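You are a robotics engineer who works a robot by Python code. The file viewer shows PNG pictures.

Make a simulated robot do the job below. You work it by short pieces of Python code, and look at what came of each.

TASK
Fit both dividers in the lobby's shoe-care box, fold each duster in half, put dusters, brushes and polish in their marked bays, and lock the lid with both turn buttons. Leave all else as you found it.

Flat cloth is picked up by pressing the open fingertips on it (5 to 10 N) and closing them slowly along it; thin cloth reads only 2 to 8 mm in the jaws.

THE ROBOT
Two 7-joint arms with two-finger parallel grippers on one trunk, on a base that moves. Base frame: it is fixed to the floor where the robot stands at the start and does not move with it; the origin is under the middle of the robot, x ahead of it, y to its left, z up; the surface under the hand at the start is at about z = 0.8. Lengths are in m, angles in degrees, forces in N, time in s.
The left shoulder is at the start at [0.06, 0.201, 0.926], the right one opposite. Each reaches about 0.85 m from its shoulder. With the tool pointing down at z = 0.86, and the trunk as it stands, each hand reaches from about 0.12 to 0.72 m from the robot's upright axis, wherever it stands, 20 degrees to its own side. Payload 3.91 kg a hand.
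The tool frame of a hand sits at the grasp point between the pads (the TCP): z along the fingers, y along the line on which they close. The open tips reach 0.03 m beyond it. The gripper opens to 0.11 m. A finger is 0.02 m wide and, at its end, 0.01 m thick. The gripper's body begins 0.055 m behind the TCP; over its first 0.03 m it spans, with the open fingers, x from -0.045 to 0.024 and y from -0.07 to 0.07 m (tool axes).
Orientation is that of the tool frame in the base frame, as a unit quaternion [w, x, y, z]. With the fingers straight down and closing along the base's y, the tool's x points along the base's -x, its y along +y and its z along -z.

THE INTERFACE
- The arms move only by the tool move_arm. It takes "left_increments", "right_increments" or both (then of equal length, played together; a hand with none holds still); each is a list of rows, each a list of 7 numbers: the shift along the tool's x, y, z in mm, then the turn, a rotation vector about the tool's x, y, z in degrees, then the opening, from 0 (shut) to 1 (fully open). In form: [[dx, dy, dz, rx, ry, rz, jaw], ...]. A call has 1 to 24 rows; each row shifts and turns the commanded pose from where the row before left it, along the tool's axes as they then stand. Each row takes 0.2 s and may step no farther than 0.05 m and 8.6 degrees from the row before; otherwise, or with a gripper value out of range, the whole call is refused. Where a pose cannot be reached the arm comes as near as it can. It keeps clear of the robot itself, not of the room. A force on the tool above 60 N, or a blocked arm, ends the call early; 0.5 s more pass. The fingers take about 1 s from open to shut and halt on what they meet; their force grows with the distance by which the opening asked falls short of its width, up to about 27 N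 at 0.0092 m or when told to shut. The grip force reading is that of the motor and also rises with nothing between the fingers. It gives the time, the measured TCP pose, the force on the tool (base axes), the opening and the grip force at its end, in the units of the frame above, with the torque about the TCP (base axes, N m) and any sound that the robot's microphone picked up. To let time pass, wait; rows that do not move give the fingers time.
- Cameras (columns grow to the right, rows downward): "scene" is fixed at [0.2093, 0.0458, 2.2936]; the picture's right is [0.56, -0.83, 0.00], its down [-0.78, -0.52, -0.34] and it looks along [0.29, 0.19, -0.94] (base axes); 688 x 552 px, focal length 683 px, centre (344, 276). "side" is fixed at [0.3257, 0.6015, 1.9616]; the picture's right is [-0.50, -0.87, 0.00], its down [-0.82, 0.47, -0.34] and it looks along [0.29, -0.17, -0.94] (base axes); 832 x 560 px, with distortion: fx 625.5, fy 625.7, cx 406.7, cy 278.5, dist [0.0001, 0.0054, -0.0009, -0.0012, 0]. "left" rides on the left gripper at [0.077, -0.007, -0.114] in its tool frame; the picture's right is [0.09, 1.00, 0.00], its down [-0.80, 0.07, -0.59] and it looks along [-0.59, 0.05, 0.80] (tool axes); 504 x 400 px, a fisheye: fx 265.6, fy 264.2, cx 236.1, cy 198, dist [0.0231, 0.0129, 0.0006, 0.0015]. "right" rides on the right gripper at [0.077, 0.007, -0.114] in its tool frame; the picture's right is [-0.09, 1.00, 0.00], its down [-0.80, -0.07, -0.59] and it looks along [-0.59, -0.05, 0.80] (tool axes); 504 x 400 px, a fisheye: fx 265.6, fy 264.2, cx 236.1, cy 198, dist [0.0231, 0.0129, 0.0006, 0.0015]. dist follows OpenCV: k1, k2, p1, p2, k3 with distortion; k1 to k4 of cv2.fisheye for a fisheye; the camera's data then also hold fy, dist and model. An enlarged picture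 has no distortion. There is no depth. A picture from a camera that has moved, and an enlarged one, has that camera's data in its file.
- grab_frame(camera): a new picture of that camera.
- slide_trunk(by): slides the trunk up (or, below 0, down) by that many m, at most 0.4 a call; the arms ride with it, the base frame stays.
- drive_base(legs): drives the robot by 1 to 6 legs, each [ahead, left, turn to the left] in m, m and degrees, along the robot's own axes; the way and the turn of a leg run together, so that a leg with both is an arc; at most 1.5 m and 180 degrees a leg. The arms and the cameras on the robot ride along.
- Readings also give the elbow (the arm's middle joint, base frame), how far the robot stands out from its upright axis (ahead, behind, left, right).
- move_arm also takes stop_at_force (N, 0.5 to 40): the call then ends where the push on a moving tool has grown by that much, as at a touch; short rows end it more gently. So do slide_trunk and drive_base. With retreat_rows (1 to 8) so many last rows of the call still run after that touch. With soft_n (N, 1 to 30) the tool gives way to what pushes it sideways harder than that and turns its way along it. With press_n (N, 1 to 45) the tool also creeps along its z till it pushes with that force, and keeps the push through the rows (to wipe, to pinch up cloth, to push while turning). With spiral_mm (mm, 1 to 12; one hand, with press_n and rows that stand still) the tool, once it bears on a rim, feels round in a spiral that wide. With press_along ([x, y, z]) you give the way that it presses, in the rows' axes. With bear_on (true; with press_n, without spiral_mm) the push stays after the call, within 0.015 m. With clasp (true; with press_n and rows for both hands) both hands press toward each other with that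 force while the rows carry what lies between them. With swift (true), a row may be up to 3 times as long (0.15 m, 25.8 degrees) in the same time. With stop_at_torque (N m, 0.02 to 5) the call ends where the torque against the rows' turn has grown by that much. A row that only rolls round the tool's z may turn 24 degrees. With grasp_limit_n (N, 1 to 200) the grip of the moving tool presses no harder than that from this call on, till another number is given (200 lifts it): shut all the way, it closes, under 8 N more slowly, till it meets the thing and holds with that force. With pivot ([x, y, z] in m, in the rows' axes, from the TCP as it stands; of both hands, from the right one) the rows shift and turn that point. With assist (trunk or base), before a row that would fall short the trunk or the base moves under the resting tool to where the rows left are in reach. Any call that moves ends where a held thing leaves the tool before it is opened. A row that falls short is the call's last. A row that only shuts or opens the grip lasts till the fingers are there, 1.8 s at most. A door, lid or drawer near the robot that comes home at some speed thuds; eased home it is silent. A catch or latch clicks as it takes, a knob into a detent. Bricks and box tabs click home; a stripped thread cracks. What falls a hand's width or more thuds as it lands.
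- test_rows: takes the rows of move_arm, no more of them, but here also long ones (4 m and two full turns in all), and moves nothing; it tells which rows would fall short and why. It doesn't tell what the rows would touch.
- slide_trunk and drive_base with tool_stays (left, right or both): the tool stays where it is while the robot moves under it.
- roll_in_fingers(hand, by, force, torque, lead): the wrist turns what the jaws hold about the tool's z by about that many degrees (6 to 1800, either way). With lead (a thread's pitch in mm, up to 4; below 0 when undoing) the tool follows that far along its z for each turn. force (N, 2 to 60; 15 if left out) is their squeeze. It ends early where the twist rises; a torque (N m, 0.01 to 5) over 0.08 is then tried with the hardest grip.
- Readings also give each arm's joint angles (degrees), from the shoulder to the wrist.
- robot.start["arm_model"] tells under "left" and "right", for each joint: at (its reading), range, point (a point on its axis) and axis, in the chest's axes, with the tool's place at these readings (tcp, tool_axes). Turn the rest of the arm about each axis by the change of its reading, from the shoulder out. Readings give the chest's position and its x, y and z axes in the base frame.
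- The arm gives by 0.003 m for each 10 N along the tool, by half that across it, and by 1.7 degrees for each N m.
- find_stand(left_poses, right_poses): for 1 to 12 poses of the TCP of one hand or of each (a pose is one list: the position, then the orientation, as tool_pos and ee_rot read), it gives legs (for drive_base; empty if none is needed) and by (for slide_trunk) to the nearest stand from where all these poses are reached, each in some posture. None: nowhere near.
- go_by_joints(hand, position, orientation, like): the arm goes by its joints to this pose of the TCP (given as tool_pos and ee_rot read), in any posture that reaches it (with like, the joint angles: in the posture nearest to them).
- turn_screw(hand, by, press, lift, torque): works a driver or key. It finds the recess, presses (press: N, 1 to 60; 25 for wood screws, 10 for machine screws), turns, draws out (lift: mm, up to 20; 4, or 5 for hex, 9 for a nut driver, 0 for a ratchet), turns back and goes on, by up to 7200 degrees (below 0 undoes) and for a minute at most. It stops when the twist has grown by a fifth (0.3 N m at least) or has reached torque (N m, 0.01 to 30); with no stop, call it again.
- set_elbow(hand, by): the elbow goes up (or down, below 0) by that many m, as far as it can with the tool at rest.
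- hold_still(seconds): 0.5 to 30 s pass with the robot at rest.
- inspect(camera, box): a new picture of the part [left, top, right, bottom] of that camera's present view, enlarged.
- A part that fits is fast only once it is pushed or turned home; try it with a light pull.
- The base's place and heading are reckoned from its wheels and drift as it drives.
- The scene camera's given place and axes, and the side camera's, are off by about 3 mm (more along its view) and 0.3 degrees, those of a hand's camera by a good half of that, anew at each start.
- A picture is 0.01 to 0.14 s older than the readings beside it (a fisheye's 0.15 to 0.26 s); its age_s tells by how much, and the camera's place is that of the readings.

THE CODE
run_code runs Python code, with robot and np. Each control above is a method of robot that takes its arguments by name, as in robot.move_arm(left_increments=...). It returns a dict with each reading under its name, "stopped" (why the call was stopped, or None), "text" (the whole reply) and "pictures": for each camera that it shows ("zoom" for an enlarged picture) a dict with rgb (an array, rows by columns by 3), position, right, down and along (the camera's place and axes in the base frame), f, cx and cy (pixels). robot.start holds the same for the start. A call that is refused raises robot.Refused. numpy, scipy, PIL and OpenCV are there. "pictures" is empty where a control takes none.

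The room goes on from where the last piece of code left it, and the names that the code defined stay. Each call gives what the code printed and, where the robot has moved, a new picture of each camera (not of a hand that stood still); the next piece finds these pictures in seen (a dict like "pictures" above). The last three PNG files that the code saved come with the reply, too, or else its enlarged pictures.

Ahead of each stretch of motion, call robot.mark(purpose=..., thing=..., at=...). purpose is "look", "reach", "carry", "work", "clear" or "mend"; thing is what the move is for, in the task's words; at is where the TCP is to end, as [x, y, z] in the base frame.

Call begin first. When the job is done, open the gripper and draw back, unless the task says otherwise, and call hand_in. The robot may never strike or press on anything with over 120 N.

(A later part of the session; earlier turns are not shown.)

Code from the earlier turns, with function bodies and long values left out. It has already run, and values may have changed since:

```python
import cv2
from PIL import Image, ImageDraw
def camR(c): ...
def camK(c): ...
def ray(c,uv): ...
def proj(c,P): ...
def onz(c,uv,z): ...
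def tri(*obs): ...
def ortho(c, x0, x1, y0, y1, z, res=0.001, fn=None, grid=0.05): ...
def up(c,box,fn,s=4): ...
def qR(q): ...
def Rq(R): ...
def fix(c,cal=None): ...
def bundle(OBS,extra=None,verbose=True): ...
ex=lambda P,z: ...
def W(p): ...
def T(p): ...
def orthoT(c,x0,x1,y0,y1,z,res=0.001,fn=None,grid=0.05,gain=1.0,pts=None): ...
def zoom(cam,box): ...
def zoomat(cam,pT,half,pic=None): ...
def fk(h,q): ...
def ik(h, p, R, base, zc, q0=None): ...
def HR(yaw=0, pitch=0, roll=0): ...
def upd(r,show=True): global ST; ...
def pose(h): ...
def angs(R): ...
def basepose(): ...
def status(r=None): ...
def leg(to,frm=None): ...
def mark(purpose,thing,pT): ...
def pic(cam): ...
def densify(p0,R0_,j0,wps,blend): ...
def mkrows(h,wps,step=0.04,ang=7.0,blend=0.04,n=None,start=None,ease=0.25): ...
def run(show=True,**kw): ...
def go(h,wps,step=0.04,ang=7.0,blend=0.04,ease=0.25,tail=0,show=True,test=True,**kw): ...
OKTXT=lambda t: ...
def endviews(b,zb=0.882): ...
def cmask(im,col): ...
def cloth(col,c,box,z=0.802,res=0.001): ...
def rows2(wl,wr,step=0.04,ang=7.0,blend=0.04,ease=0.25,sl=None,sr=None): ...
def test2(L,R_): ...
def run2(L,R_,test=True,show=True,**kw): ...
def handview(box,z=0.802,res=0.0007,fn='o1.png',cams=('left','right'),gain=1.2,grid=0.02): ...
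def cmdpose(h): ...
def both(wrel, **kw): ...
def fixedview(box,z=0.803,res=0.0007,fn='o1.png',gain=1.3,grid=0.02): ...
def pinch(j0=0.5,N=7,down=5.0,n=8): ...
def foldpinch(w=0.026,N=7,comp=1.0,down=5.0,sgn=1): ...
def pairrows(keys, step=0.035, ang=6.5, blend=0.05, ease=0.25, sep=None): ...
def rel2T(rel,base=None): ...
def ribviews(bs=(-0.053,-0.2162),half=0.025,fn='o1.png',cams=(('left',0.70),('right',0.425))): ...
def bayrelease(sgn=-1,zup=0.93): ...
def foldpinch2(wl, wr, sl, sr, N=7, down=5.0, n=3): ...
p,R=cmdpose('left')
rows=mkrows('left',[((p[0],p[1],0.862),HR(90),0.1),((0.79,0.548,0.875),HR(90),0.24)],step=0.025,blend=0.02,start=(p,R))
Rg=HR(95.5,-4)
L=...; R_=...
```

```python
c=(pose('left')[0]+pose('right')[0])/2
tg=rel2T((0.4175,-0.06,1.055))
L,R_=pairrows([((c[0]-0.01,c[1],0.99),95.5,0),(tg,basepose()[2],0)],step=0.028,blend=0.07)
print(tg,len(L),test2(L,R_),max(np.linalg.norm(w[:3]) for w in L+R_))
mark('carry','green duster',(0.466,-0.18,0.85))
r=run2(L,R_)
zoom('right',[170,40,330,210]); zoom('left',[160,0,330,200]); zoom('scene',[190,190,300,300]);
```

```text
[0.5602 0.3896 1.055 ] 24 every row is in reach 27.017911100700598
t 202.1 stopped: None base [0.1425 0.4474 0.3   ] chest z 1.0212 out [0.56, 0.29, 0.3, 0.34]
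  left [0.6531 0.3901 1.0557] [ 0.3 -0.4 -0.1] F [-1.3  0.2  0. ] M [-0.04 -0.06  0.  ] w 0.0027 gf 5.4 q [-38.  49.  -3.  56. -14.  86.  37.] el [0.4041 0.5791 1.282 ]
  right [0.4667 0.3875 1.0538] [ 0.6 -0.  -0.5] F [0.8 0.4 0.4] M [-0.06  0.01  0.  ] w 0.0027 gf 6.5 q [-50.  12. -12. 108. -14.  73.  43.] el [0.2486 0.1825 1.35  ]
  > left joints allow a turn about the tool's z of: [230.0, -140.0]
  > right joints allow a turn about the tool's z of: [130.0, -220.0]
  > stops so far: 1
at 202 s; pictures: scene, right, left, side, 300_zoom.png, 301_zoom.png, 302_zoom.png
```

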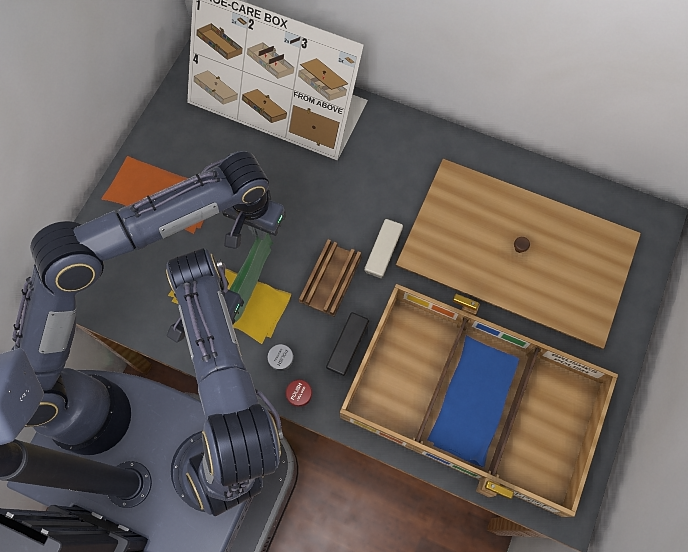

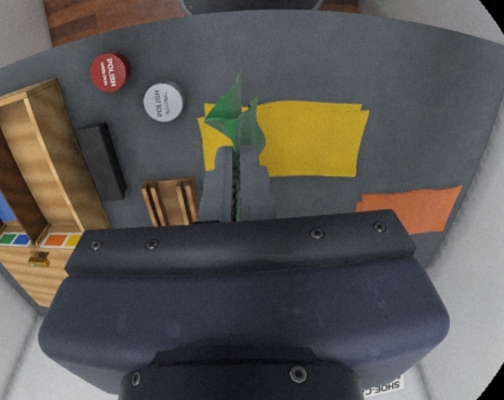

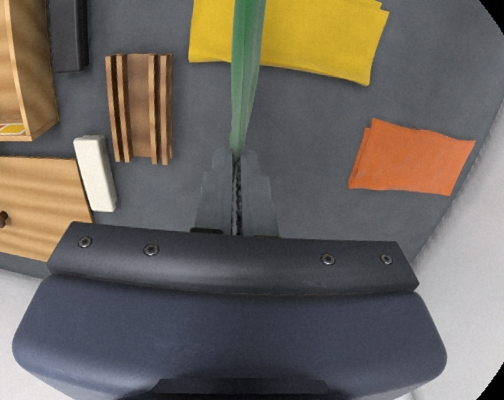

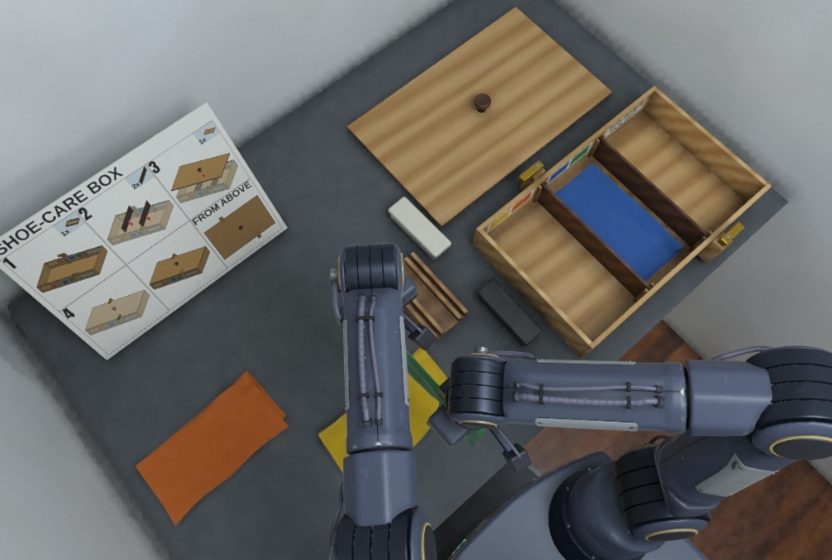

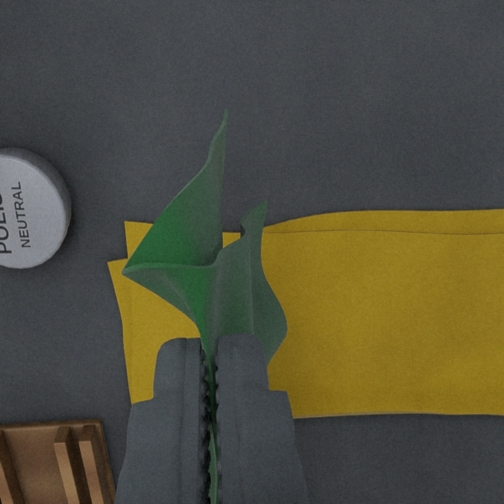

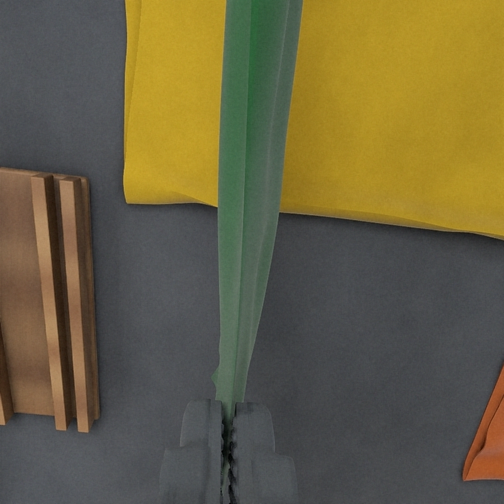

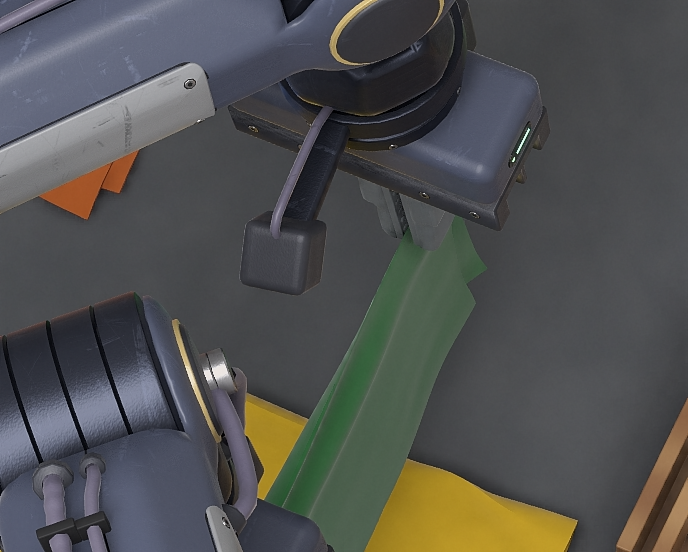

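```python
mark('carry','green duster',(0.466,-0.18,0.85))
r=upd(robot.drive_base(legs=[leg((0.140,0.02,0))]))
ribviews()
Za=zoom('side',[510,140,640,260]); Zb=zoom('right',[170,40,330,210])
Image.fromarray(Za['rgb']).save('o2.png'); Image.fromarray(Zb['rgb']).save('o3.png')
```

```text
t 204.9 stopped: None base [0.1397 0.0197 0.1   ] chest z 1.0212 out [0.56, 0.29, 0.3, 0.34]
  left [ 0.652  -0.0387  1.0557] [ 0.1 -0.4 -0.1] F [-1.   0.5 -0.3] M [-0.05 -0.    0.01] w 0.0027 gf 5.3 q [-37.  49.  -3.  56. -14.  86.  38.] el [0.4034 0.1503 1.282 ]
  right [ 0.4651 -0.0412  1.0538] [ 0.   0.4 -0.2] F [1.  0.5 0.3] M [-0.08  0.01 -0.01] w 0.0027 gf 6.9 q [-50.  12. -12. 108. -14.  73.  44.] el [ 0.2458 -0.2469  1.35  ]
  > stops so far: 1
at 207 s; pictures: scene, right, left, side, o1.png, o2.png, o3.png
```

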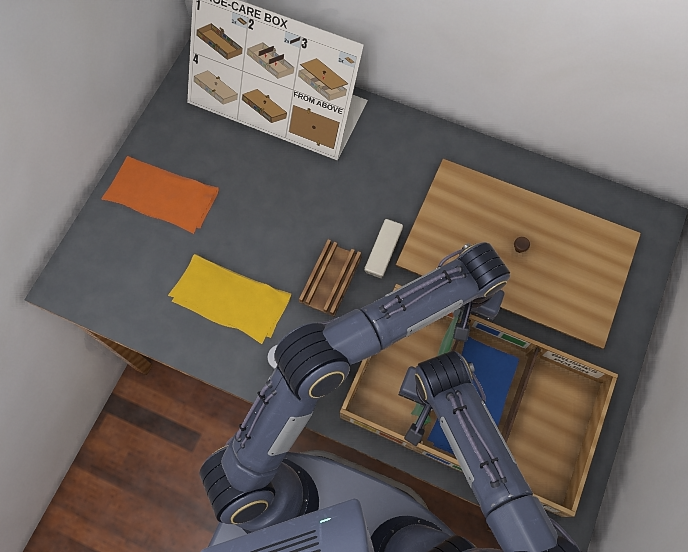

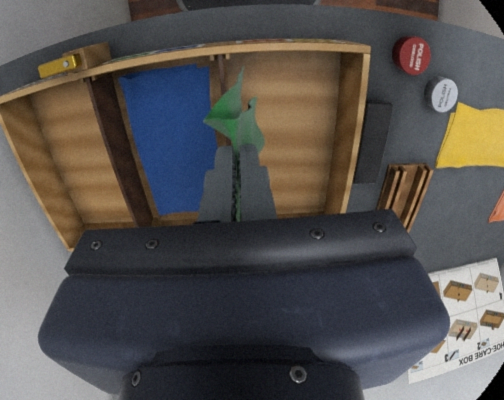

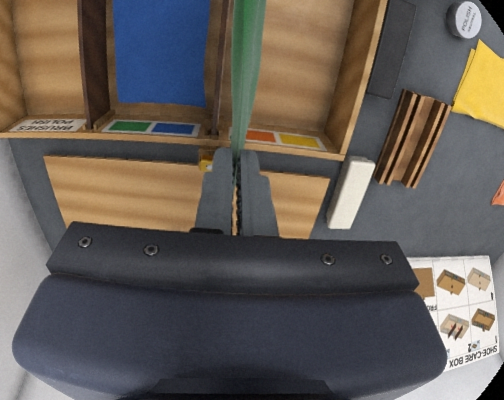

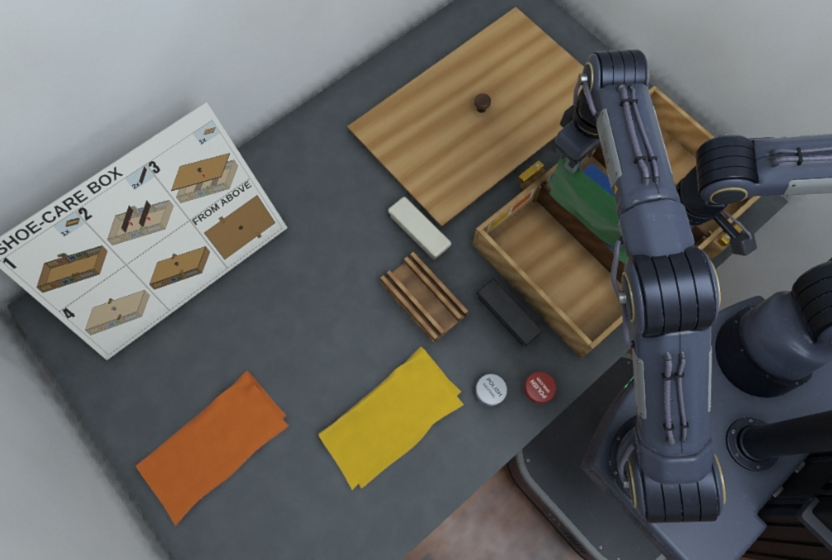

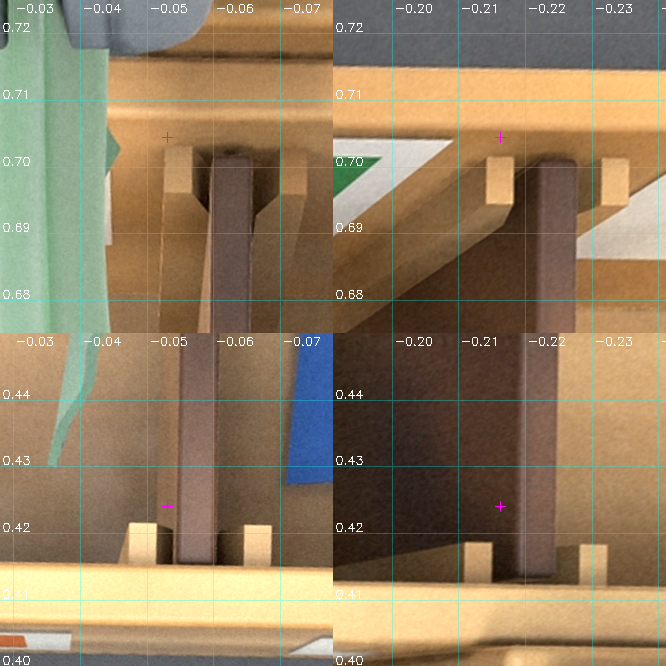

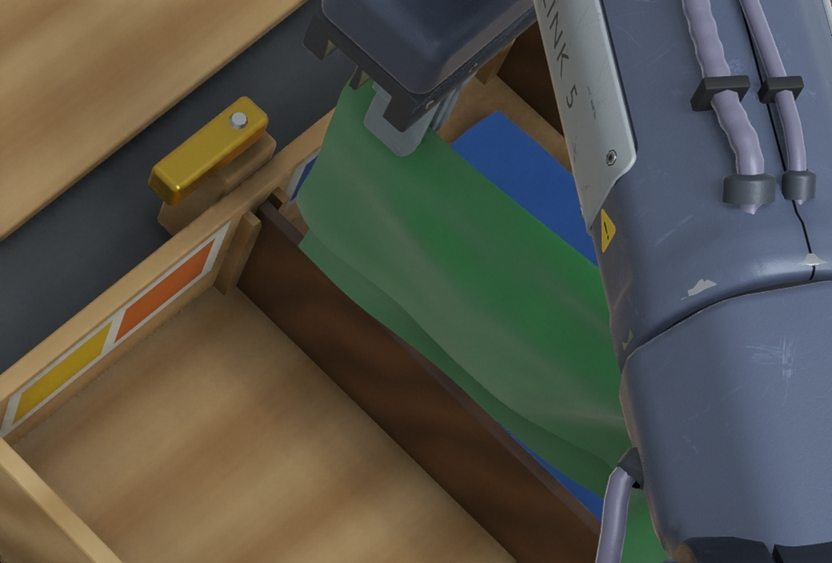

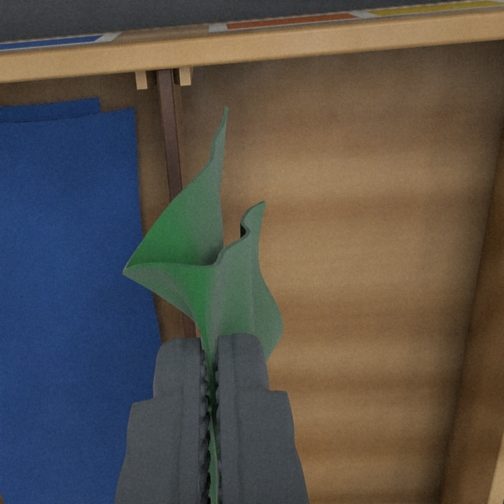

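```python
A=0.5612
L,R_=pairrows([((A,-0.074,1.045),-0.8,0),((A,-0.074,0.962),-0.8,0),((A,-0.094,0.946),-0.8,0),((A,-0.190,0.852),-0.8,-3)],step=0.017,blend=0.02)
print(len(L),test2(L,R_))
mark('carry','green duster',(0.467,-0.19,0.852))
r=run2(L,R_)
mark('clear','green duster',(0.467,-0.15,0.92))
c,y=bayrelease()
L,R_=pairrows([(c+[0,-0.004,0.001],y,-6,0.13),(c+[0,0.001,0.03],y,-5,0.1),(c+[0,0.05,0.06],y,0,0.0)],step=0.025,blend=0.02)
r=run2(L,R_)
handview((0.38,0.76,-0.26,0.0),z=0.812,res=0.0007)
```

```text
19 every row is in reach
t 211.7 stopped: None base [0.1396 0.0199 0.2   ] chest z 1.0212 out [0.57, 0.29, 0.3, 0.31]
  left [ 0.6548 -0.1923  0.8516] [-0.8  0.1 -3. ] F [-2.1  0.4  0.1] M [-0.03 -0.07  0.01] w 0.0027 gf 5.1 q [-42.  79.  -2.  43. -12.  69.  45.] el [0.4497 0.0362 1.1551]
  right [ 0.4678 -0.1895  0.8518] [-0.7  0.1 -2.9] F [1.4 0.1 0.2] M [-0.01  0.01  0.  ] w 0.0027 gf 7.3 q [-25.  24. -25. 132. -27.  30.  27.] el [ 0.3266 -0.2331  1.331 ]
  > left joints allow a turn about the tool's z of: [230.0, -140.0]
  > right joints allow a turn about the tool's z of: [230.0, -230.0]
  > stops so far: 1
t 219.1 stopped: None base [0.1396 0.0199 0.2   ] chest z 1.0212 out [0.57, 0.29, 0.3, 0.33]
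  left [ 0.6549 -0.142   0.9119] [-0.8 -0.  -0.2] F [-0.8  0.3 -0.4] M [-0.05 -0.1   0.  ] w 0.0 gf 21.6 q [-41.  69.  -3.  51. -13.  73.  44.] el [0.4395 0.0695 1.206 ]
  right [ 0.4677 -0.1392  0.9118] [-1.1 -0.2 -0.4] F [0.1 0.4 0.3] M [-0.05  0.02 -0.01] w 0.0 gf 20.9 q [-34.  16. -21. 128. -21.  44.  31.] el [ 0.2801 -0.243   1.344 ]
  > left joints allow a turn about the tool's z of: [230.0, -140.0]
  > right joints allow a turn about the tool's z of: [220.0, -220.0]
  > stops so far: 1
at 219 s; pictures: scene, right, left, side, o1.png
```

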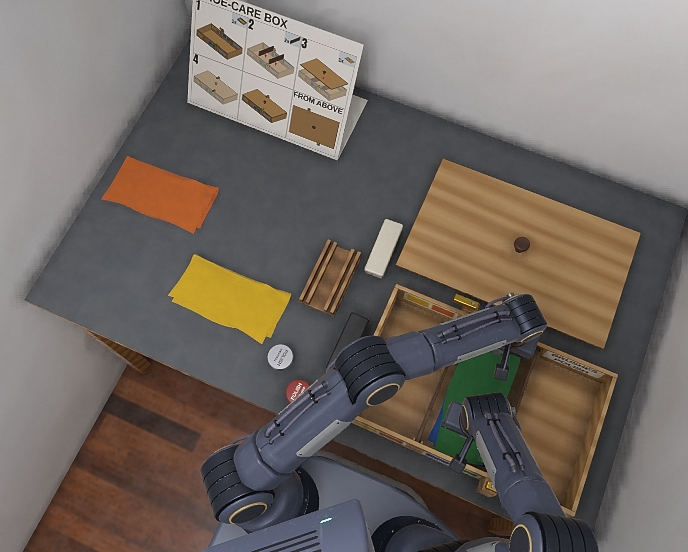

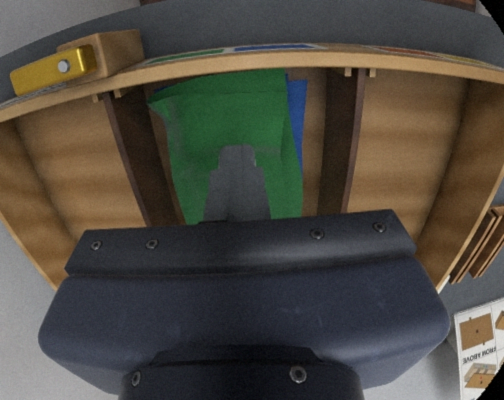

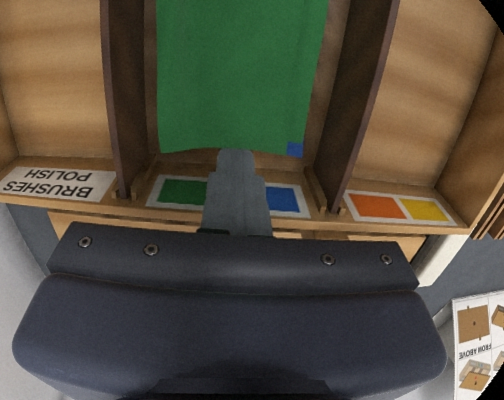

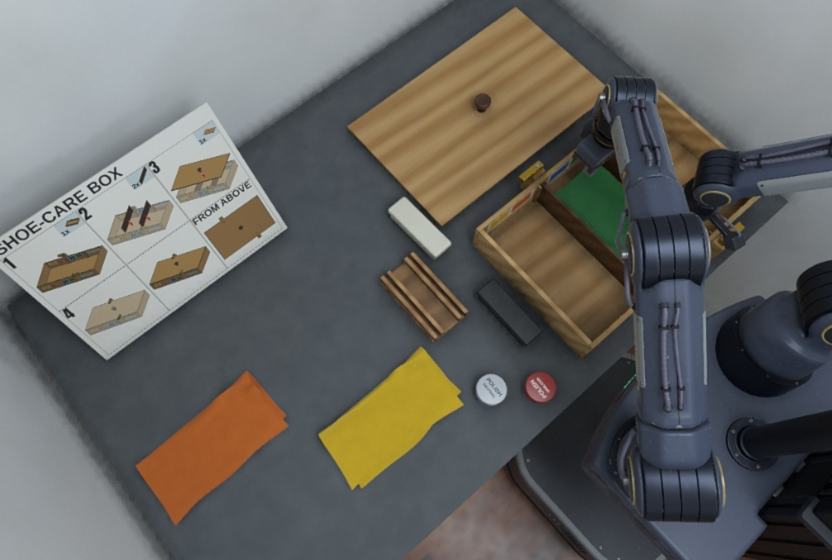

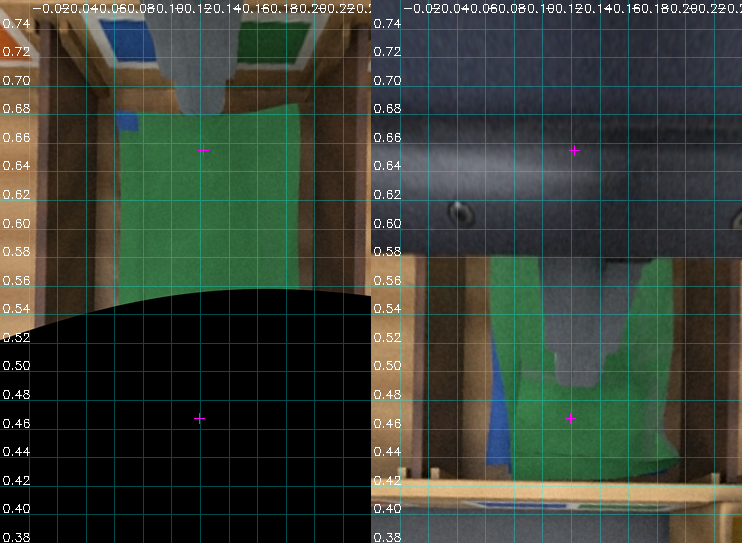

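```python
def enh(im):
    g=im[...,1].astype(np.float32); m=cv2.GaussianBlur(g,(0,0),12); g=cv2.GaussianBlur(g,(0,0),1.0)
    return np.clip(im*0.9+((g-m)*9+40)[...,None],0,255).astype(np.uint8)
def bayview(b0,b1,z=0.813,fn='o1.png',res=0.0004):
    row=[]
    for cam,a0,a1 in(('left',0.55,0.71),('right',0.41,0.57)):
        c=fix(pic(cam)); uv=proj(c,W([[a,b,z] for a in(a0,a1) for b in(b0,b1)]))
        zz=zoom(cam,[max(0,uv[:,0].min()-8),max(0,uv[:,1].min()-8),min(504,uv[:,0].max()+8),min(400,uv[:,1].max()+8)])
        zz['rgb']=enh(zz['rgb'])
        orthoT(fix(zz),a0,a1,b0,b1,z,res,fn,0.02,1.2); row.append(np.array(Image.open(fn)))
    Image.fromarray(np.vstack(row)).save(fn)
bayview(-0.23,-0.05)
```

```text
at 219 s; pictures: o1.png
```

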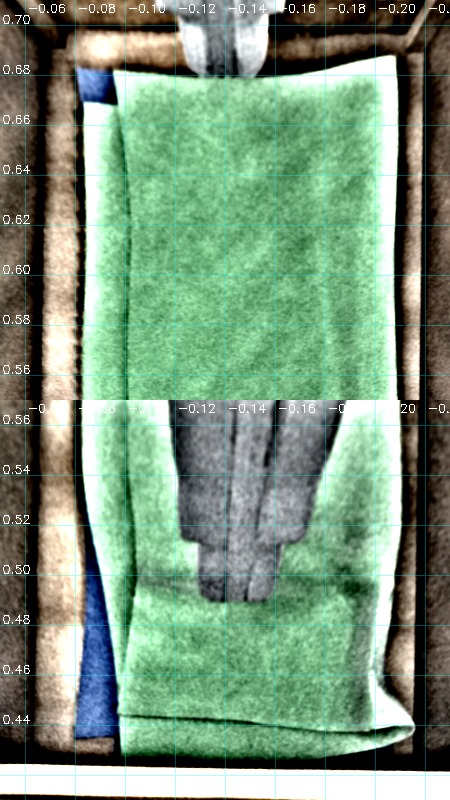

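```python
mark('work','green duster',(0.462,-0.111,0.84))
L,R_=pairrows([((0.562,-0.124,0.875),-0.8,0,0),((0.562,-0.124,0.849),-0.8,0,0)],step=0.025,blend=0.02)
r=run2(L,R_,show=False)
rows=[[0,0,2,0,0,0,0]]*2+[[0,0,0,0,0,0,0]]*3+[[1.7,3.3,0,0,0,0,0]]*4+[[0,0,0,0,0,0,0]]
r=run(left_increments=rows,right_increments=rows,press_n=2.5)
mark('clear','green duster',(0.462,-0.12,0.92))
c=(pose('left')[0]+pose('right')[0])/2
L,R_=pairrows([(c+[0,0,0.03],-0.8,0,0),(c+[0,-0.015,0.085],-0.8,0,0.1)],step=0.03,blend=0.02)
r=run2(L,R_)
bayview(-0.23,-0.05)
```

```text
t 222.6 stopped: None base [0.1396 0.0199 0.1   ] chest z 1.0213 out [0.56, 0.29, 0.3, 0.3]
  left [ 0.6494 -0.1123  0.8408] [-0.8 -0.2  0.3] F [-0.6 -0.6  2.6] M [-0.06 -0.13  0.  ] w 0.0 gf 21.2 q [-38.  70.  -4.  62. -14.  61.  43.] el [0.4511 0.0776 1.197 ]
  right [ 0.4616 -0.1093  0.8403] [-0.5  0.   0.3] F [ 0.7 -0.5  2.3] M [-0.04  0.05 -0.02] w 0.0 gf 20.4 q [-34.  31. -20. 131. -20.  26.  36.] el [ 0.3478 -0.1892  1.326 ]
  > left joints allow a turn about the tool's z of: [230.0, -150.0]
  > right joints allow a turn about the tool's z of: [210.0, -250.0]
  > stops so far: 1
t 224.1 stopped: None base [0.1396 0.0199 0.2   ] chest z 1.0212 out [0.56, 0.29, 0.3, 0.33]
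  left [ 0.6481 -0.1264  0.9259] [-0.8  0.2 -0. ] F [-0.8  0.4  0.1] M [-0.05 -0.11 -0.01] w 0.0111 gf 0.0 q [-41.  65.  -4.  56. -13.  72.  43.] el [0.4316 0.0821 1.225 ]
  right [ 0.4617 -0.124   0.926 ] [-1.   0.3 -0.1] F [0.3 0.5 0.2] M [-0.06  0.05 -0.02] w 0.0108 gf 0.0 q [-38.  14. -20. 128. -20.  46.  34.] el [ 0.2683 -0.2459  1.347 ]
  > left joints allow a turn about the tool's z of: [230.0, -150.0]
  > right joints allow a turn about the tool's z of: [210.0, -220.0]
  > stops so far: 1
at 224 s; pictures: scene, right, left, side, o1.png
```

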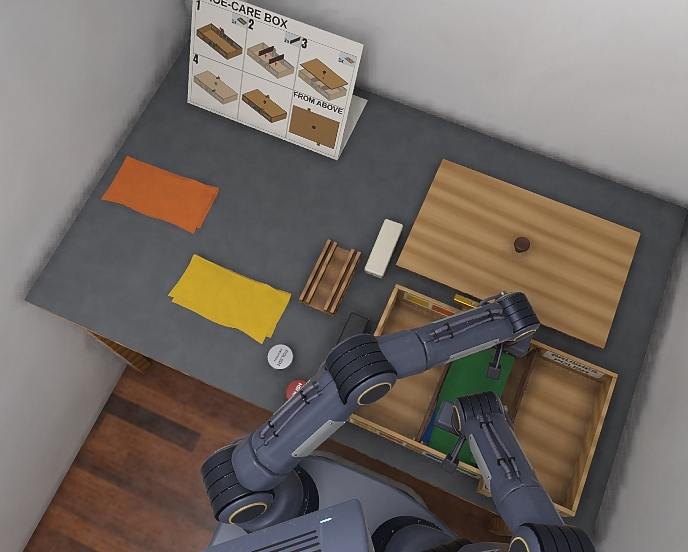

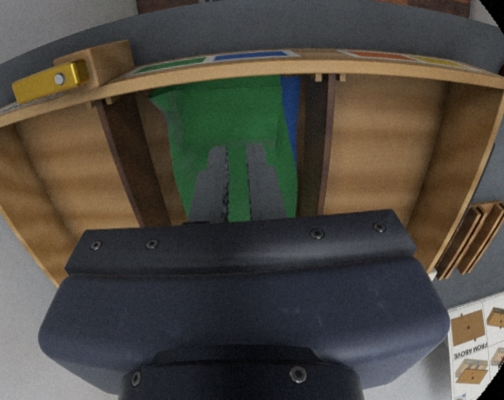

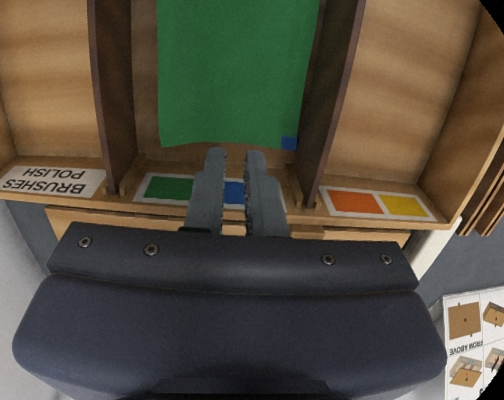

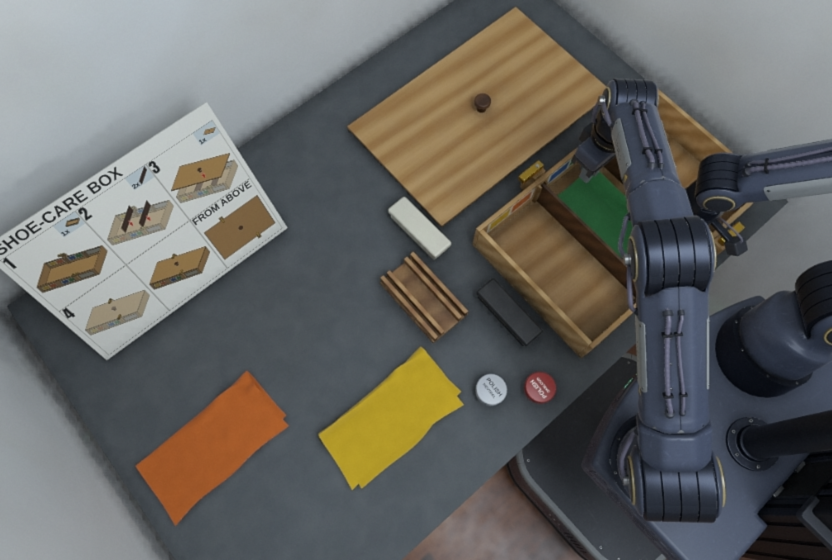

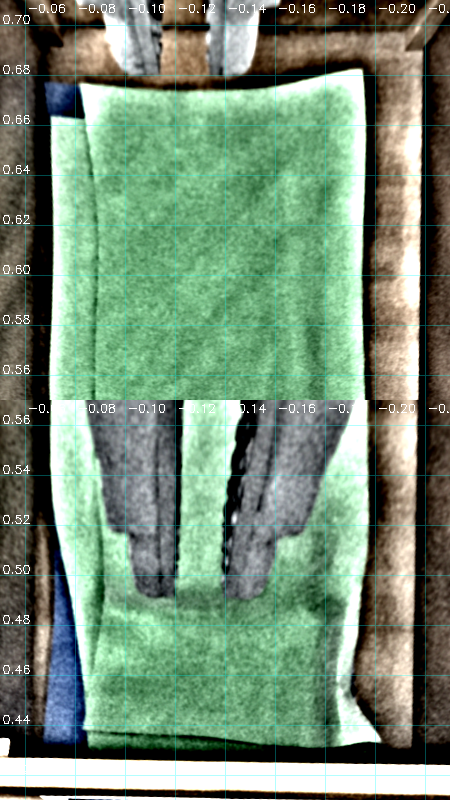

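```python
c=(pose('left')[0]+pose('right')[0])/2
tg=rel2T((0.55,0.03,0.975))
mark('reach','orange duster',(0.785,0.635,0.832))
L,R_=pairrows([(c+[0,0.01,0.045],-0.8,0,0.15),(tg,90+basepose()[2],0,0.24)],step=0.035,ang=7.5,blend=0.03,sep=0.195)
r=run2(L,R_,show=False)
r=upd(robot.drive_base(legs=[leg((0.143,0.545,4.5))]),True)
handview((0.62,0.86,0.56,0.90),res=0.0007)
```

```text
t 231.5 stopped: None base [0.1391 0.553  4.2   ] chest z 1.0212 out [0.61, 0.29, 0.3, 0.29]
  left [0.682  0.7208 0.9748] [94.1 -0.  -0. ] F [-0.7  0.4  0.2] M [-0.07 -0.1   0.  ] w 0.0261 gf 0.0 q [-30.  43. -28.  74.  -2.  69. 100.] el [0.3889 0.7475 1.293 ]
  right [0.6947 0.5273 0.9739] [94.1 -0.3 -0.1] F [0.4 0.3 0.4] M [-0.05  0.06 -0.01] w 0.0258 gf 0.0 q [-20.  45.   0.  71. -20.  73. -62.] el [0.4411 0.3691 1.274 ]
  > stops so far: 1
at 231 s; pictures: scene, right, left, side, o1.png
```

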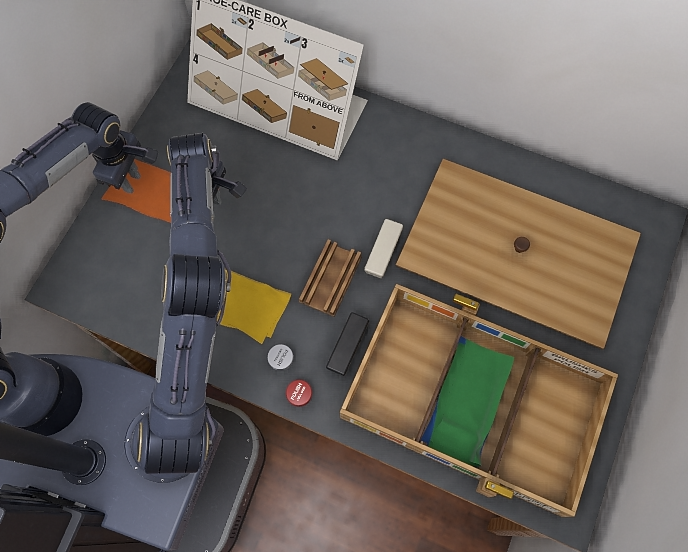

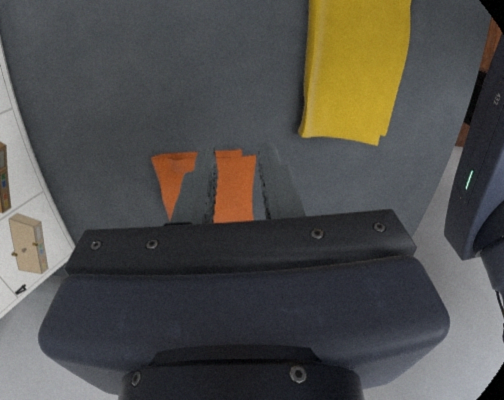

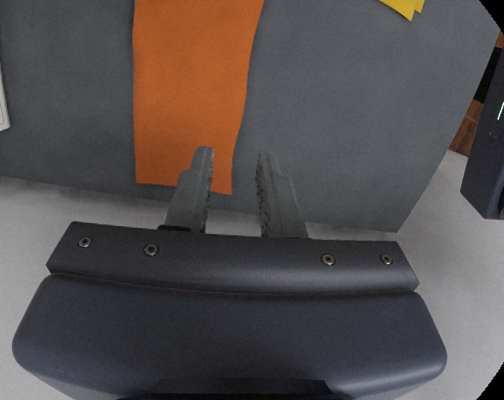

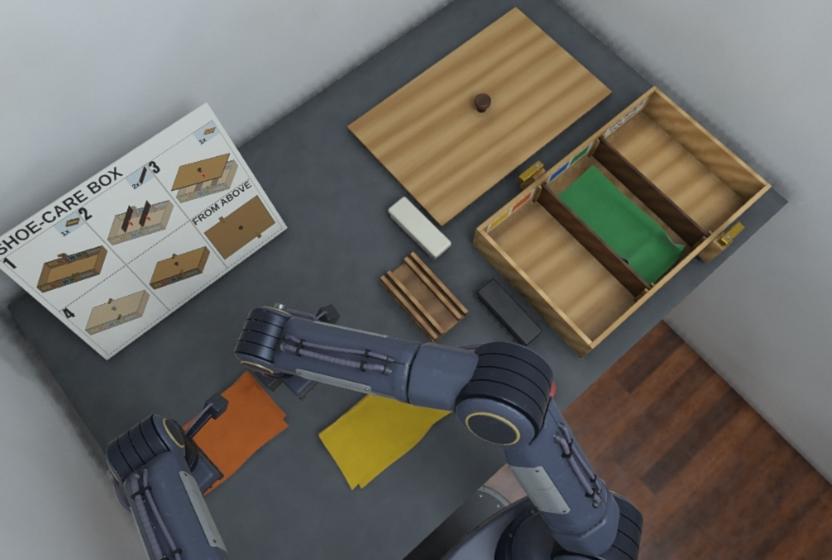

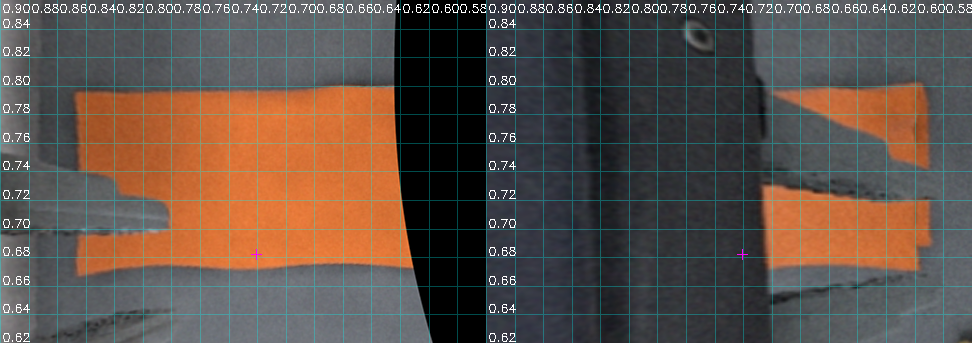

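```python
j=0.026/0.11
L,R_=rows2([((0.78,0.818,0.90),HR(90),j),((0.791,0.818,0.86),HR(90),j)],[((0.78,0.624,0.90),HR(90),j),((0.794,0.624,0.86),HR(90),j)],step=0.035)
r=run2(L,R_)
handview((0.64,0.86,0.56,0.88),res=0.0006)
zoom('right',[200,70,380,220]);
```

```text
t 234.1 stopped: None base [0.1392 0.5529 4.2   ] chest z 1.0212 out [0.72, 0.29, 0.29, 0.29]
  left [0.7912 0.8182 0.8603] [89.9 -0.1  0.1] F [-0.7  0.2  0.1] M [-0.03 -0.08  0.  ] w 0.0261 gf 0.1 q [ -8.  66. -24.  43.   2.  72.  84.] el [0.4932 0.7845 1.164 ]
  right [0.7944 0.6239 0.8598] [89.9 -0.1  0.1] F [0.5 0.5 0.3] M [-0.07  0.08 -0.02] w 0.0258 gf 0.1 q [-21.  81.   0.  24. -19.  82. -61.] el [0.5211 0.4735 1.11  ]
  > left joints allow a turn about the tool's z of: [270.0, -100.0]
  > right joints allow a turn about the tool's z of: [240.0, -110.0]
  > stops so far: 1
at 234 s; pictures: scene, right, left, side, o1.png
```

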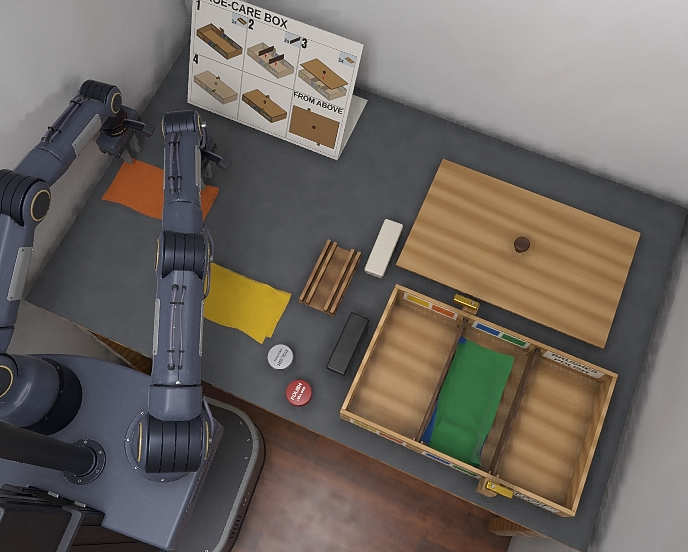

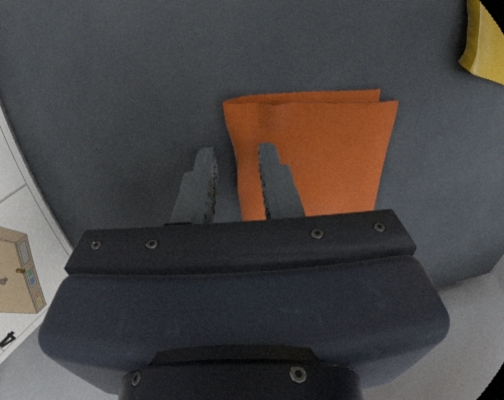

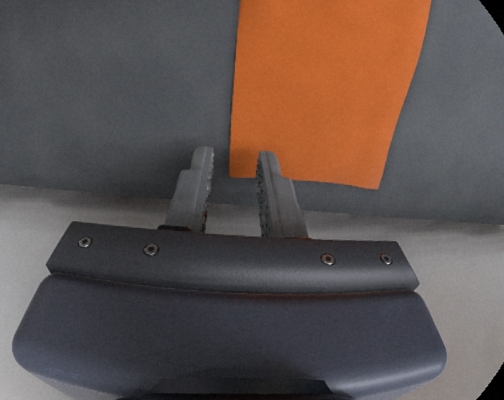

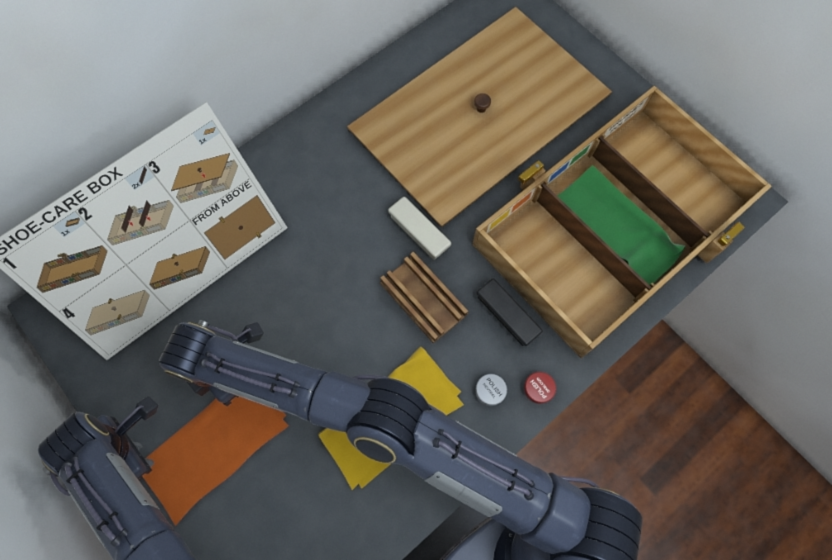

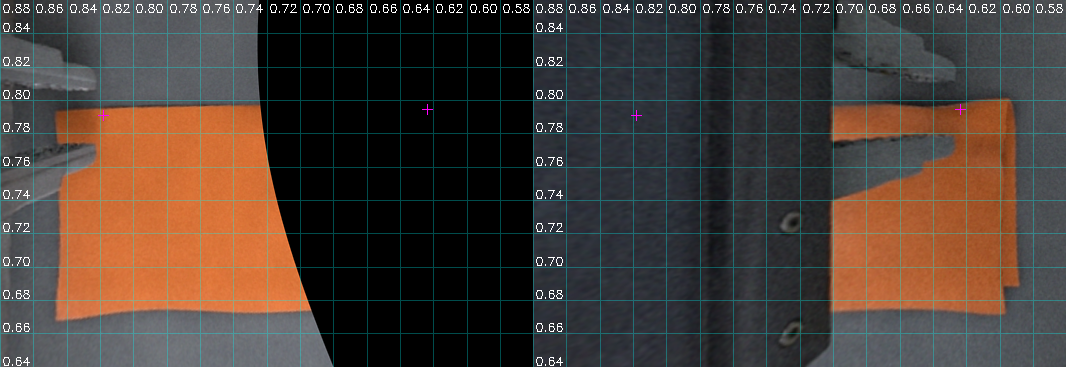

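```python
L,R_=rows2([((0.7895,0.818,0.841),HR(90),j)],[((0.7925,0.622,0.841),HR(90),j)],step=0.02)
r=run2(L,R_,show=False)
mark('work','orange duster',(0.782,0.622,0.832))
r=foldpinch()
handview((0.64,0.86,0.56,0.88),res=0.0006)
```

```text
t 237.5 stopped: None base [0.1393 0.5529 4.2   ] chest z 1.0213 out [0.71, 0.29, 0.29, 0.29]
  left [0.7802 0.8175 0.8324] [90.3  0.4  0. ] F [ 2.6 -0.4  7.4] M [-0.01 -0.09 -0.02] w 0.0021 gf 26.8 q [ -8.  66. -24.  49.   2.  66.  84.] el [0.4922 0.7846 1.166 ]
  right [0.7822 0.6223 0.8321] [89.9  0.4  0.3] F [3.5 1.4 6.7] M [-0.02  0.01  0.01] w 0.0024 gf 22.9 q [-20.  79.  -0.  35. -19.  74. -59.] el [0.5206 0.4654 1.122 ]
  > left joints allow a turn about the tool's z of: [270.0, -100.0]
  > right joints allow a turn about the tool's z of: [240.0, -120.0]
  > stops so far: 1
at 238 s; pictures: scene, right, left, side, o1.png
```

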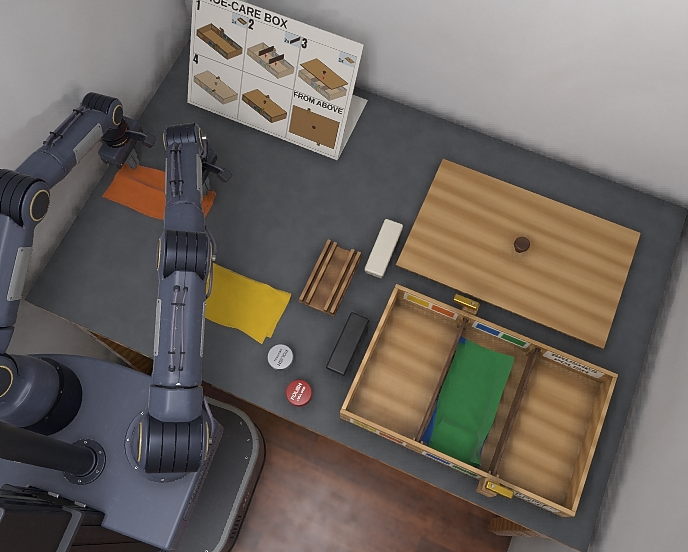

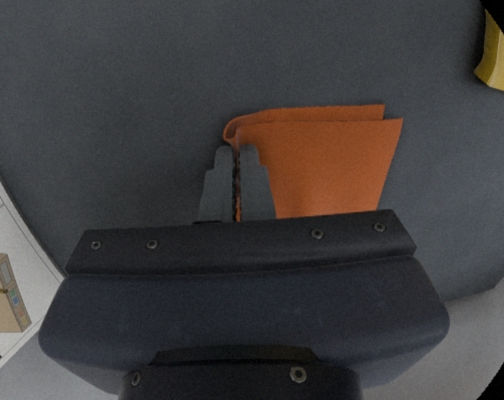

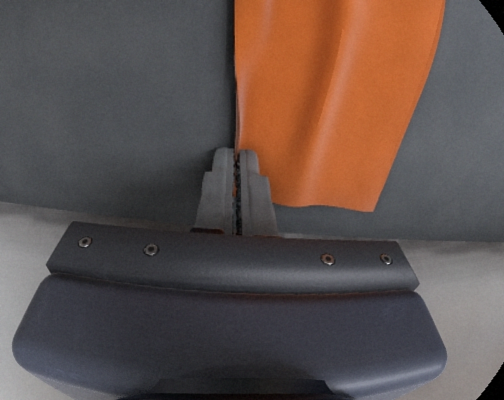

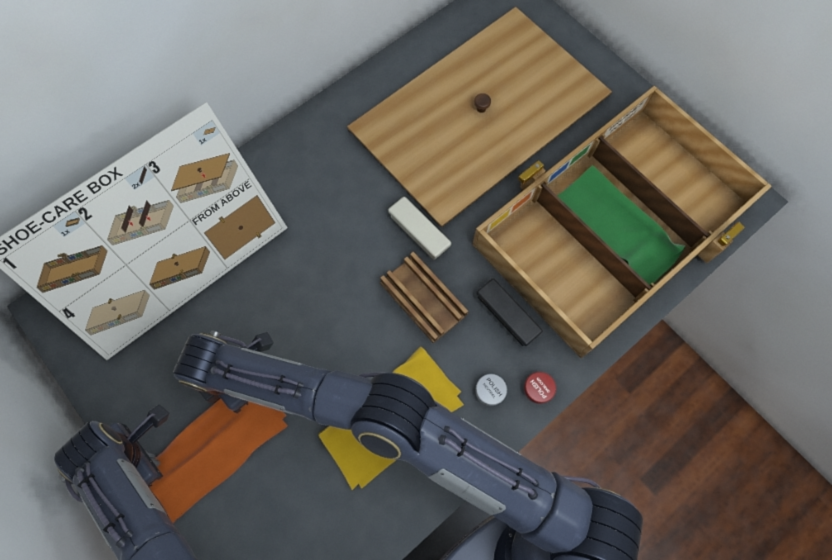

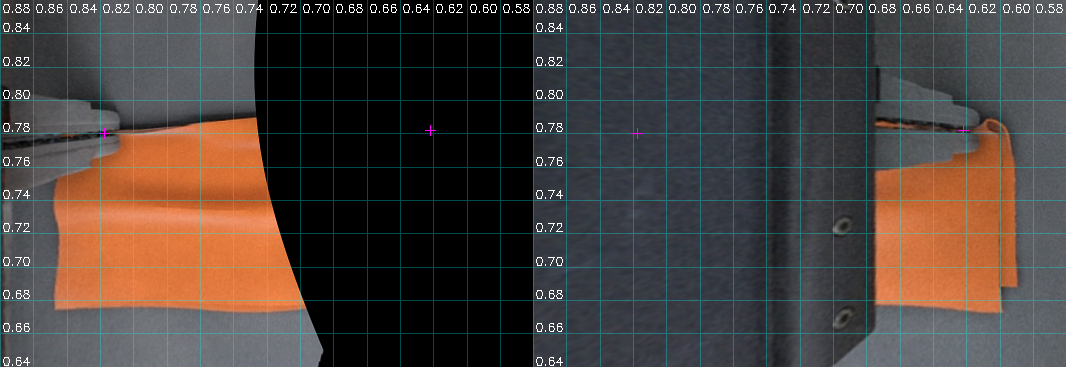

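```python
c=(pose('left')[0]+pose('right')[0])/2
tg=rel2T((0.42,-0.06,1.045))
L,R_=pairrows([((c[0]-0.018,c[1]-0.005,0.98),90,0),(tg,basepose()[2],0)],step=0.032,blend=0.07)
print(tg,len(L),test2(L,R_),max(np.linalg.norm(w[:3]) for w in L+R_))
mark('carry','orange duster',(0.466,-0.02,0.846))
r=run2(L,R_)
r=upd(robot.drive_base(legs=[leg((0.137,0.17,0))]))
ribviews(bs=(0.105,-0.053),half=0.03)
Zb=zoom('right',[170,40,330,210]);Image.fromarray(Zb['rgb']).save('o3.png')
Za=zoom('side',[460,170,620,320]);Image.fromarray(Za['rgb']).save('o2.png')
```

```text
[0.5626 0.5238 1.045 ] 21 every row is in reach 31.645477016749506
t 242.8 stopped: None base [0.1392 0.5529 4.2   ] chest z 1.0212 out [0.57, 0.29, 0.3, 0.33]
  left [0.6581 0.5311 1.0458] [ 4.2 -0.2  0. ] F [-0.6  0.6 -0.3] M [-0.08 -0.06  0.03] w 0.0021 gf 27.1 q [-38.  50.  -6.  58. -12.  84.  36.] el [0.3941 0.6978 1.282 ]
  right [0.4659 0.5159 1.0462] [ 4.8 -0.5 -0.3] F [0.6 0.5 0.3] M [-0.06  0.06  0.01] w 0.0024 gf 22.5 q [-51.  12. -13. 110. -14.  72.  43.] el [0.2656 0.2983 1.351 ]
  > left joints allow a turn about the tool's z of: [230.0, -140.0]
  > right joints allow a turn about the tool's z of: [130.0, -220.0]
  > stops so far: 1
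t 245.4 stopped: None base [ 0.1435  0.1764 -0.1   ] chest z 1.0212 out [0.57, 0.29, 0.3, 0.33]
  left [0.6556 0.1182 1.0459] [ 0.  -0.2 -0.1] F [-0.4  0.3 -0.1] M [-0.03 -0.01  0.03] w 0.0021 gf 26.8 q [-38.  50.  -6.  58. -12.  84.  36.] el [0.4046 0.3025 1.282 ]
  right [0.4623 0.1175 1.0467] [ 0.  -0.6 -0.3] F [0.5 0.7 0.1] M [-0.07  0.04  0.01] w 0.0024 gf 22.7 q [-51.  12. -13. 109. -14.  72.  43.] el [ 0.2467 -0.0855  1.351 ]
  > stops so far: 1
at 247 s; pictures: scene, right, left, side, o1.png, o3.png, o2.png
```

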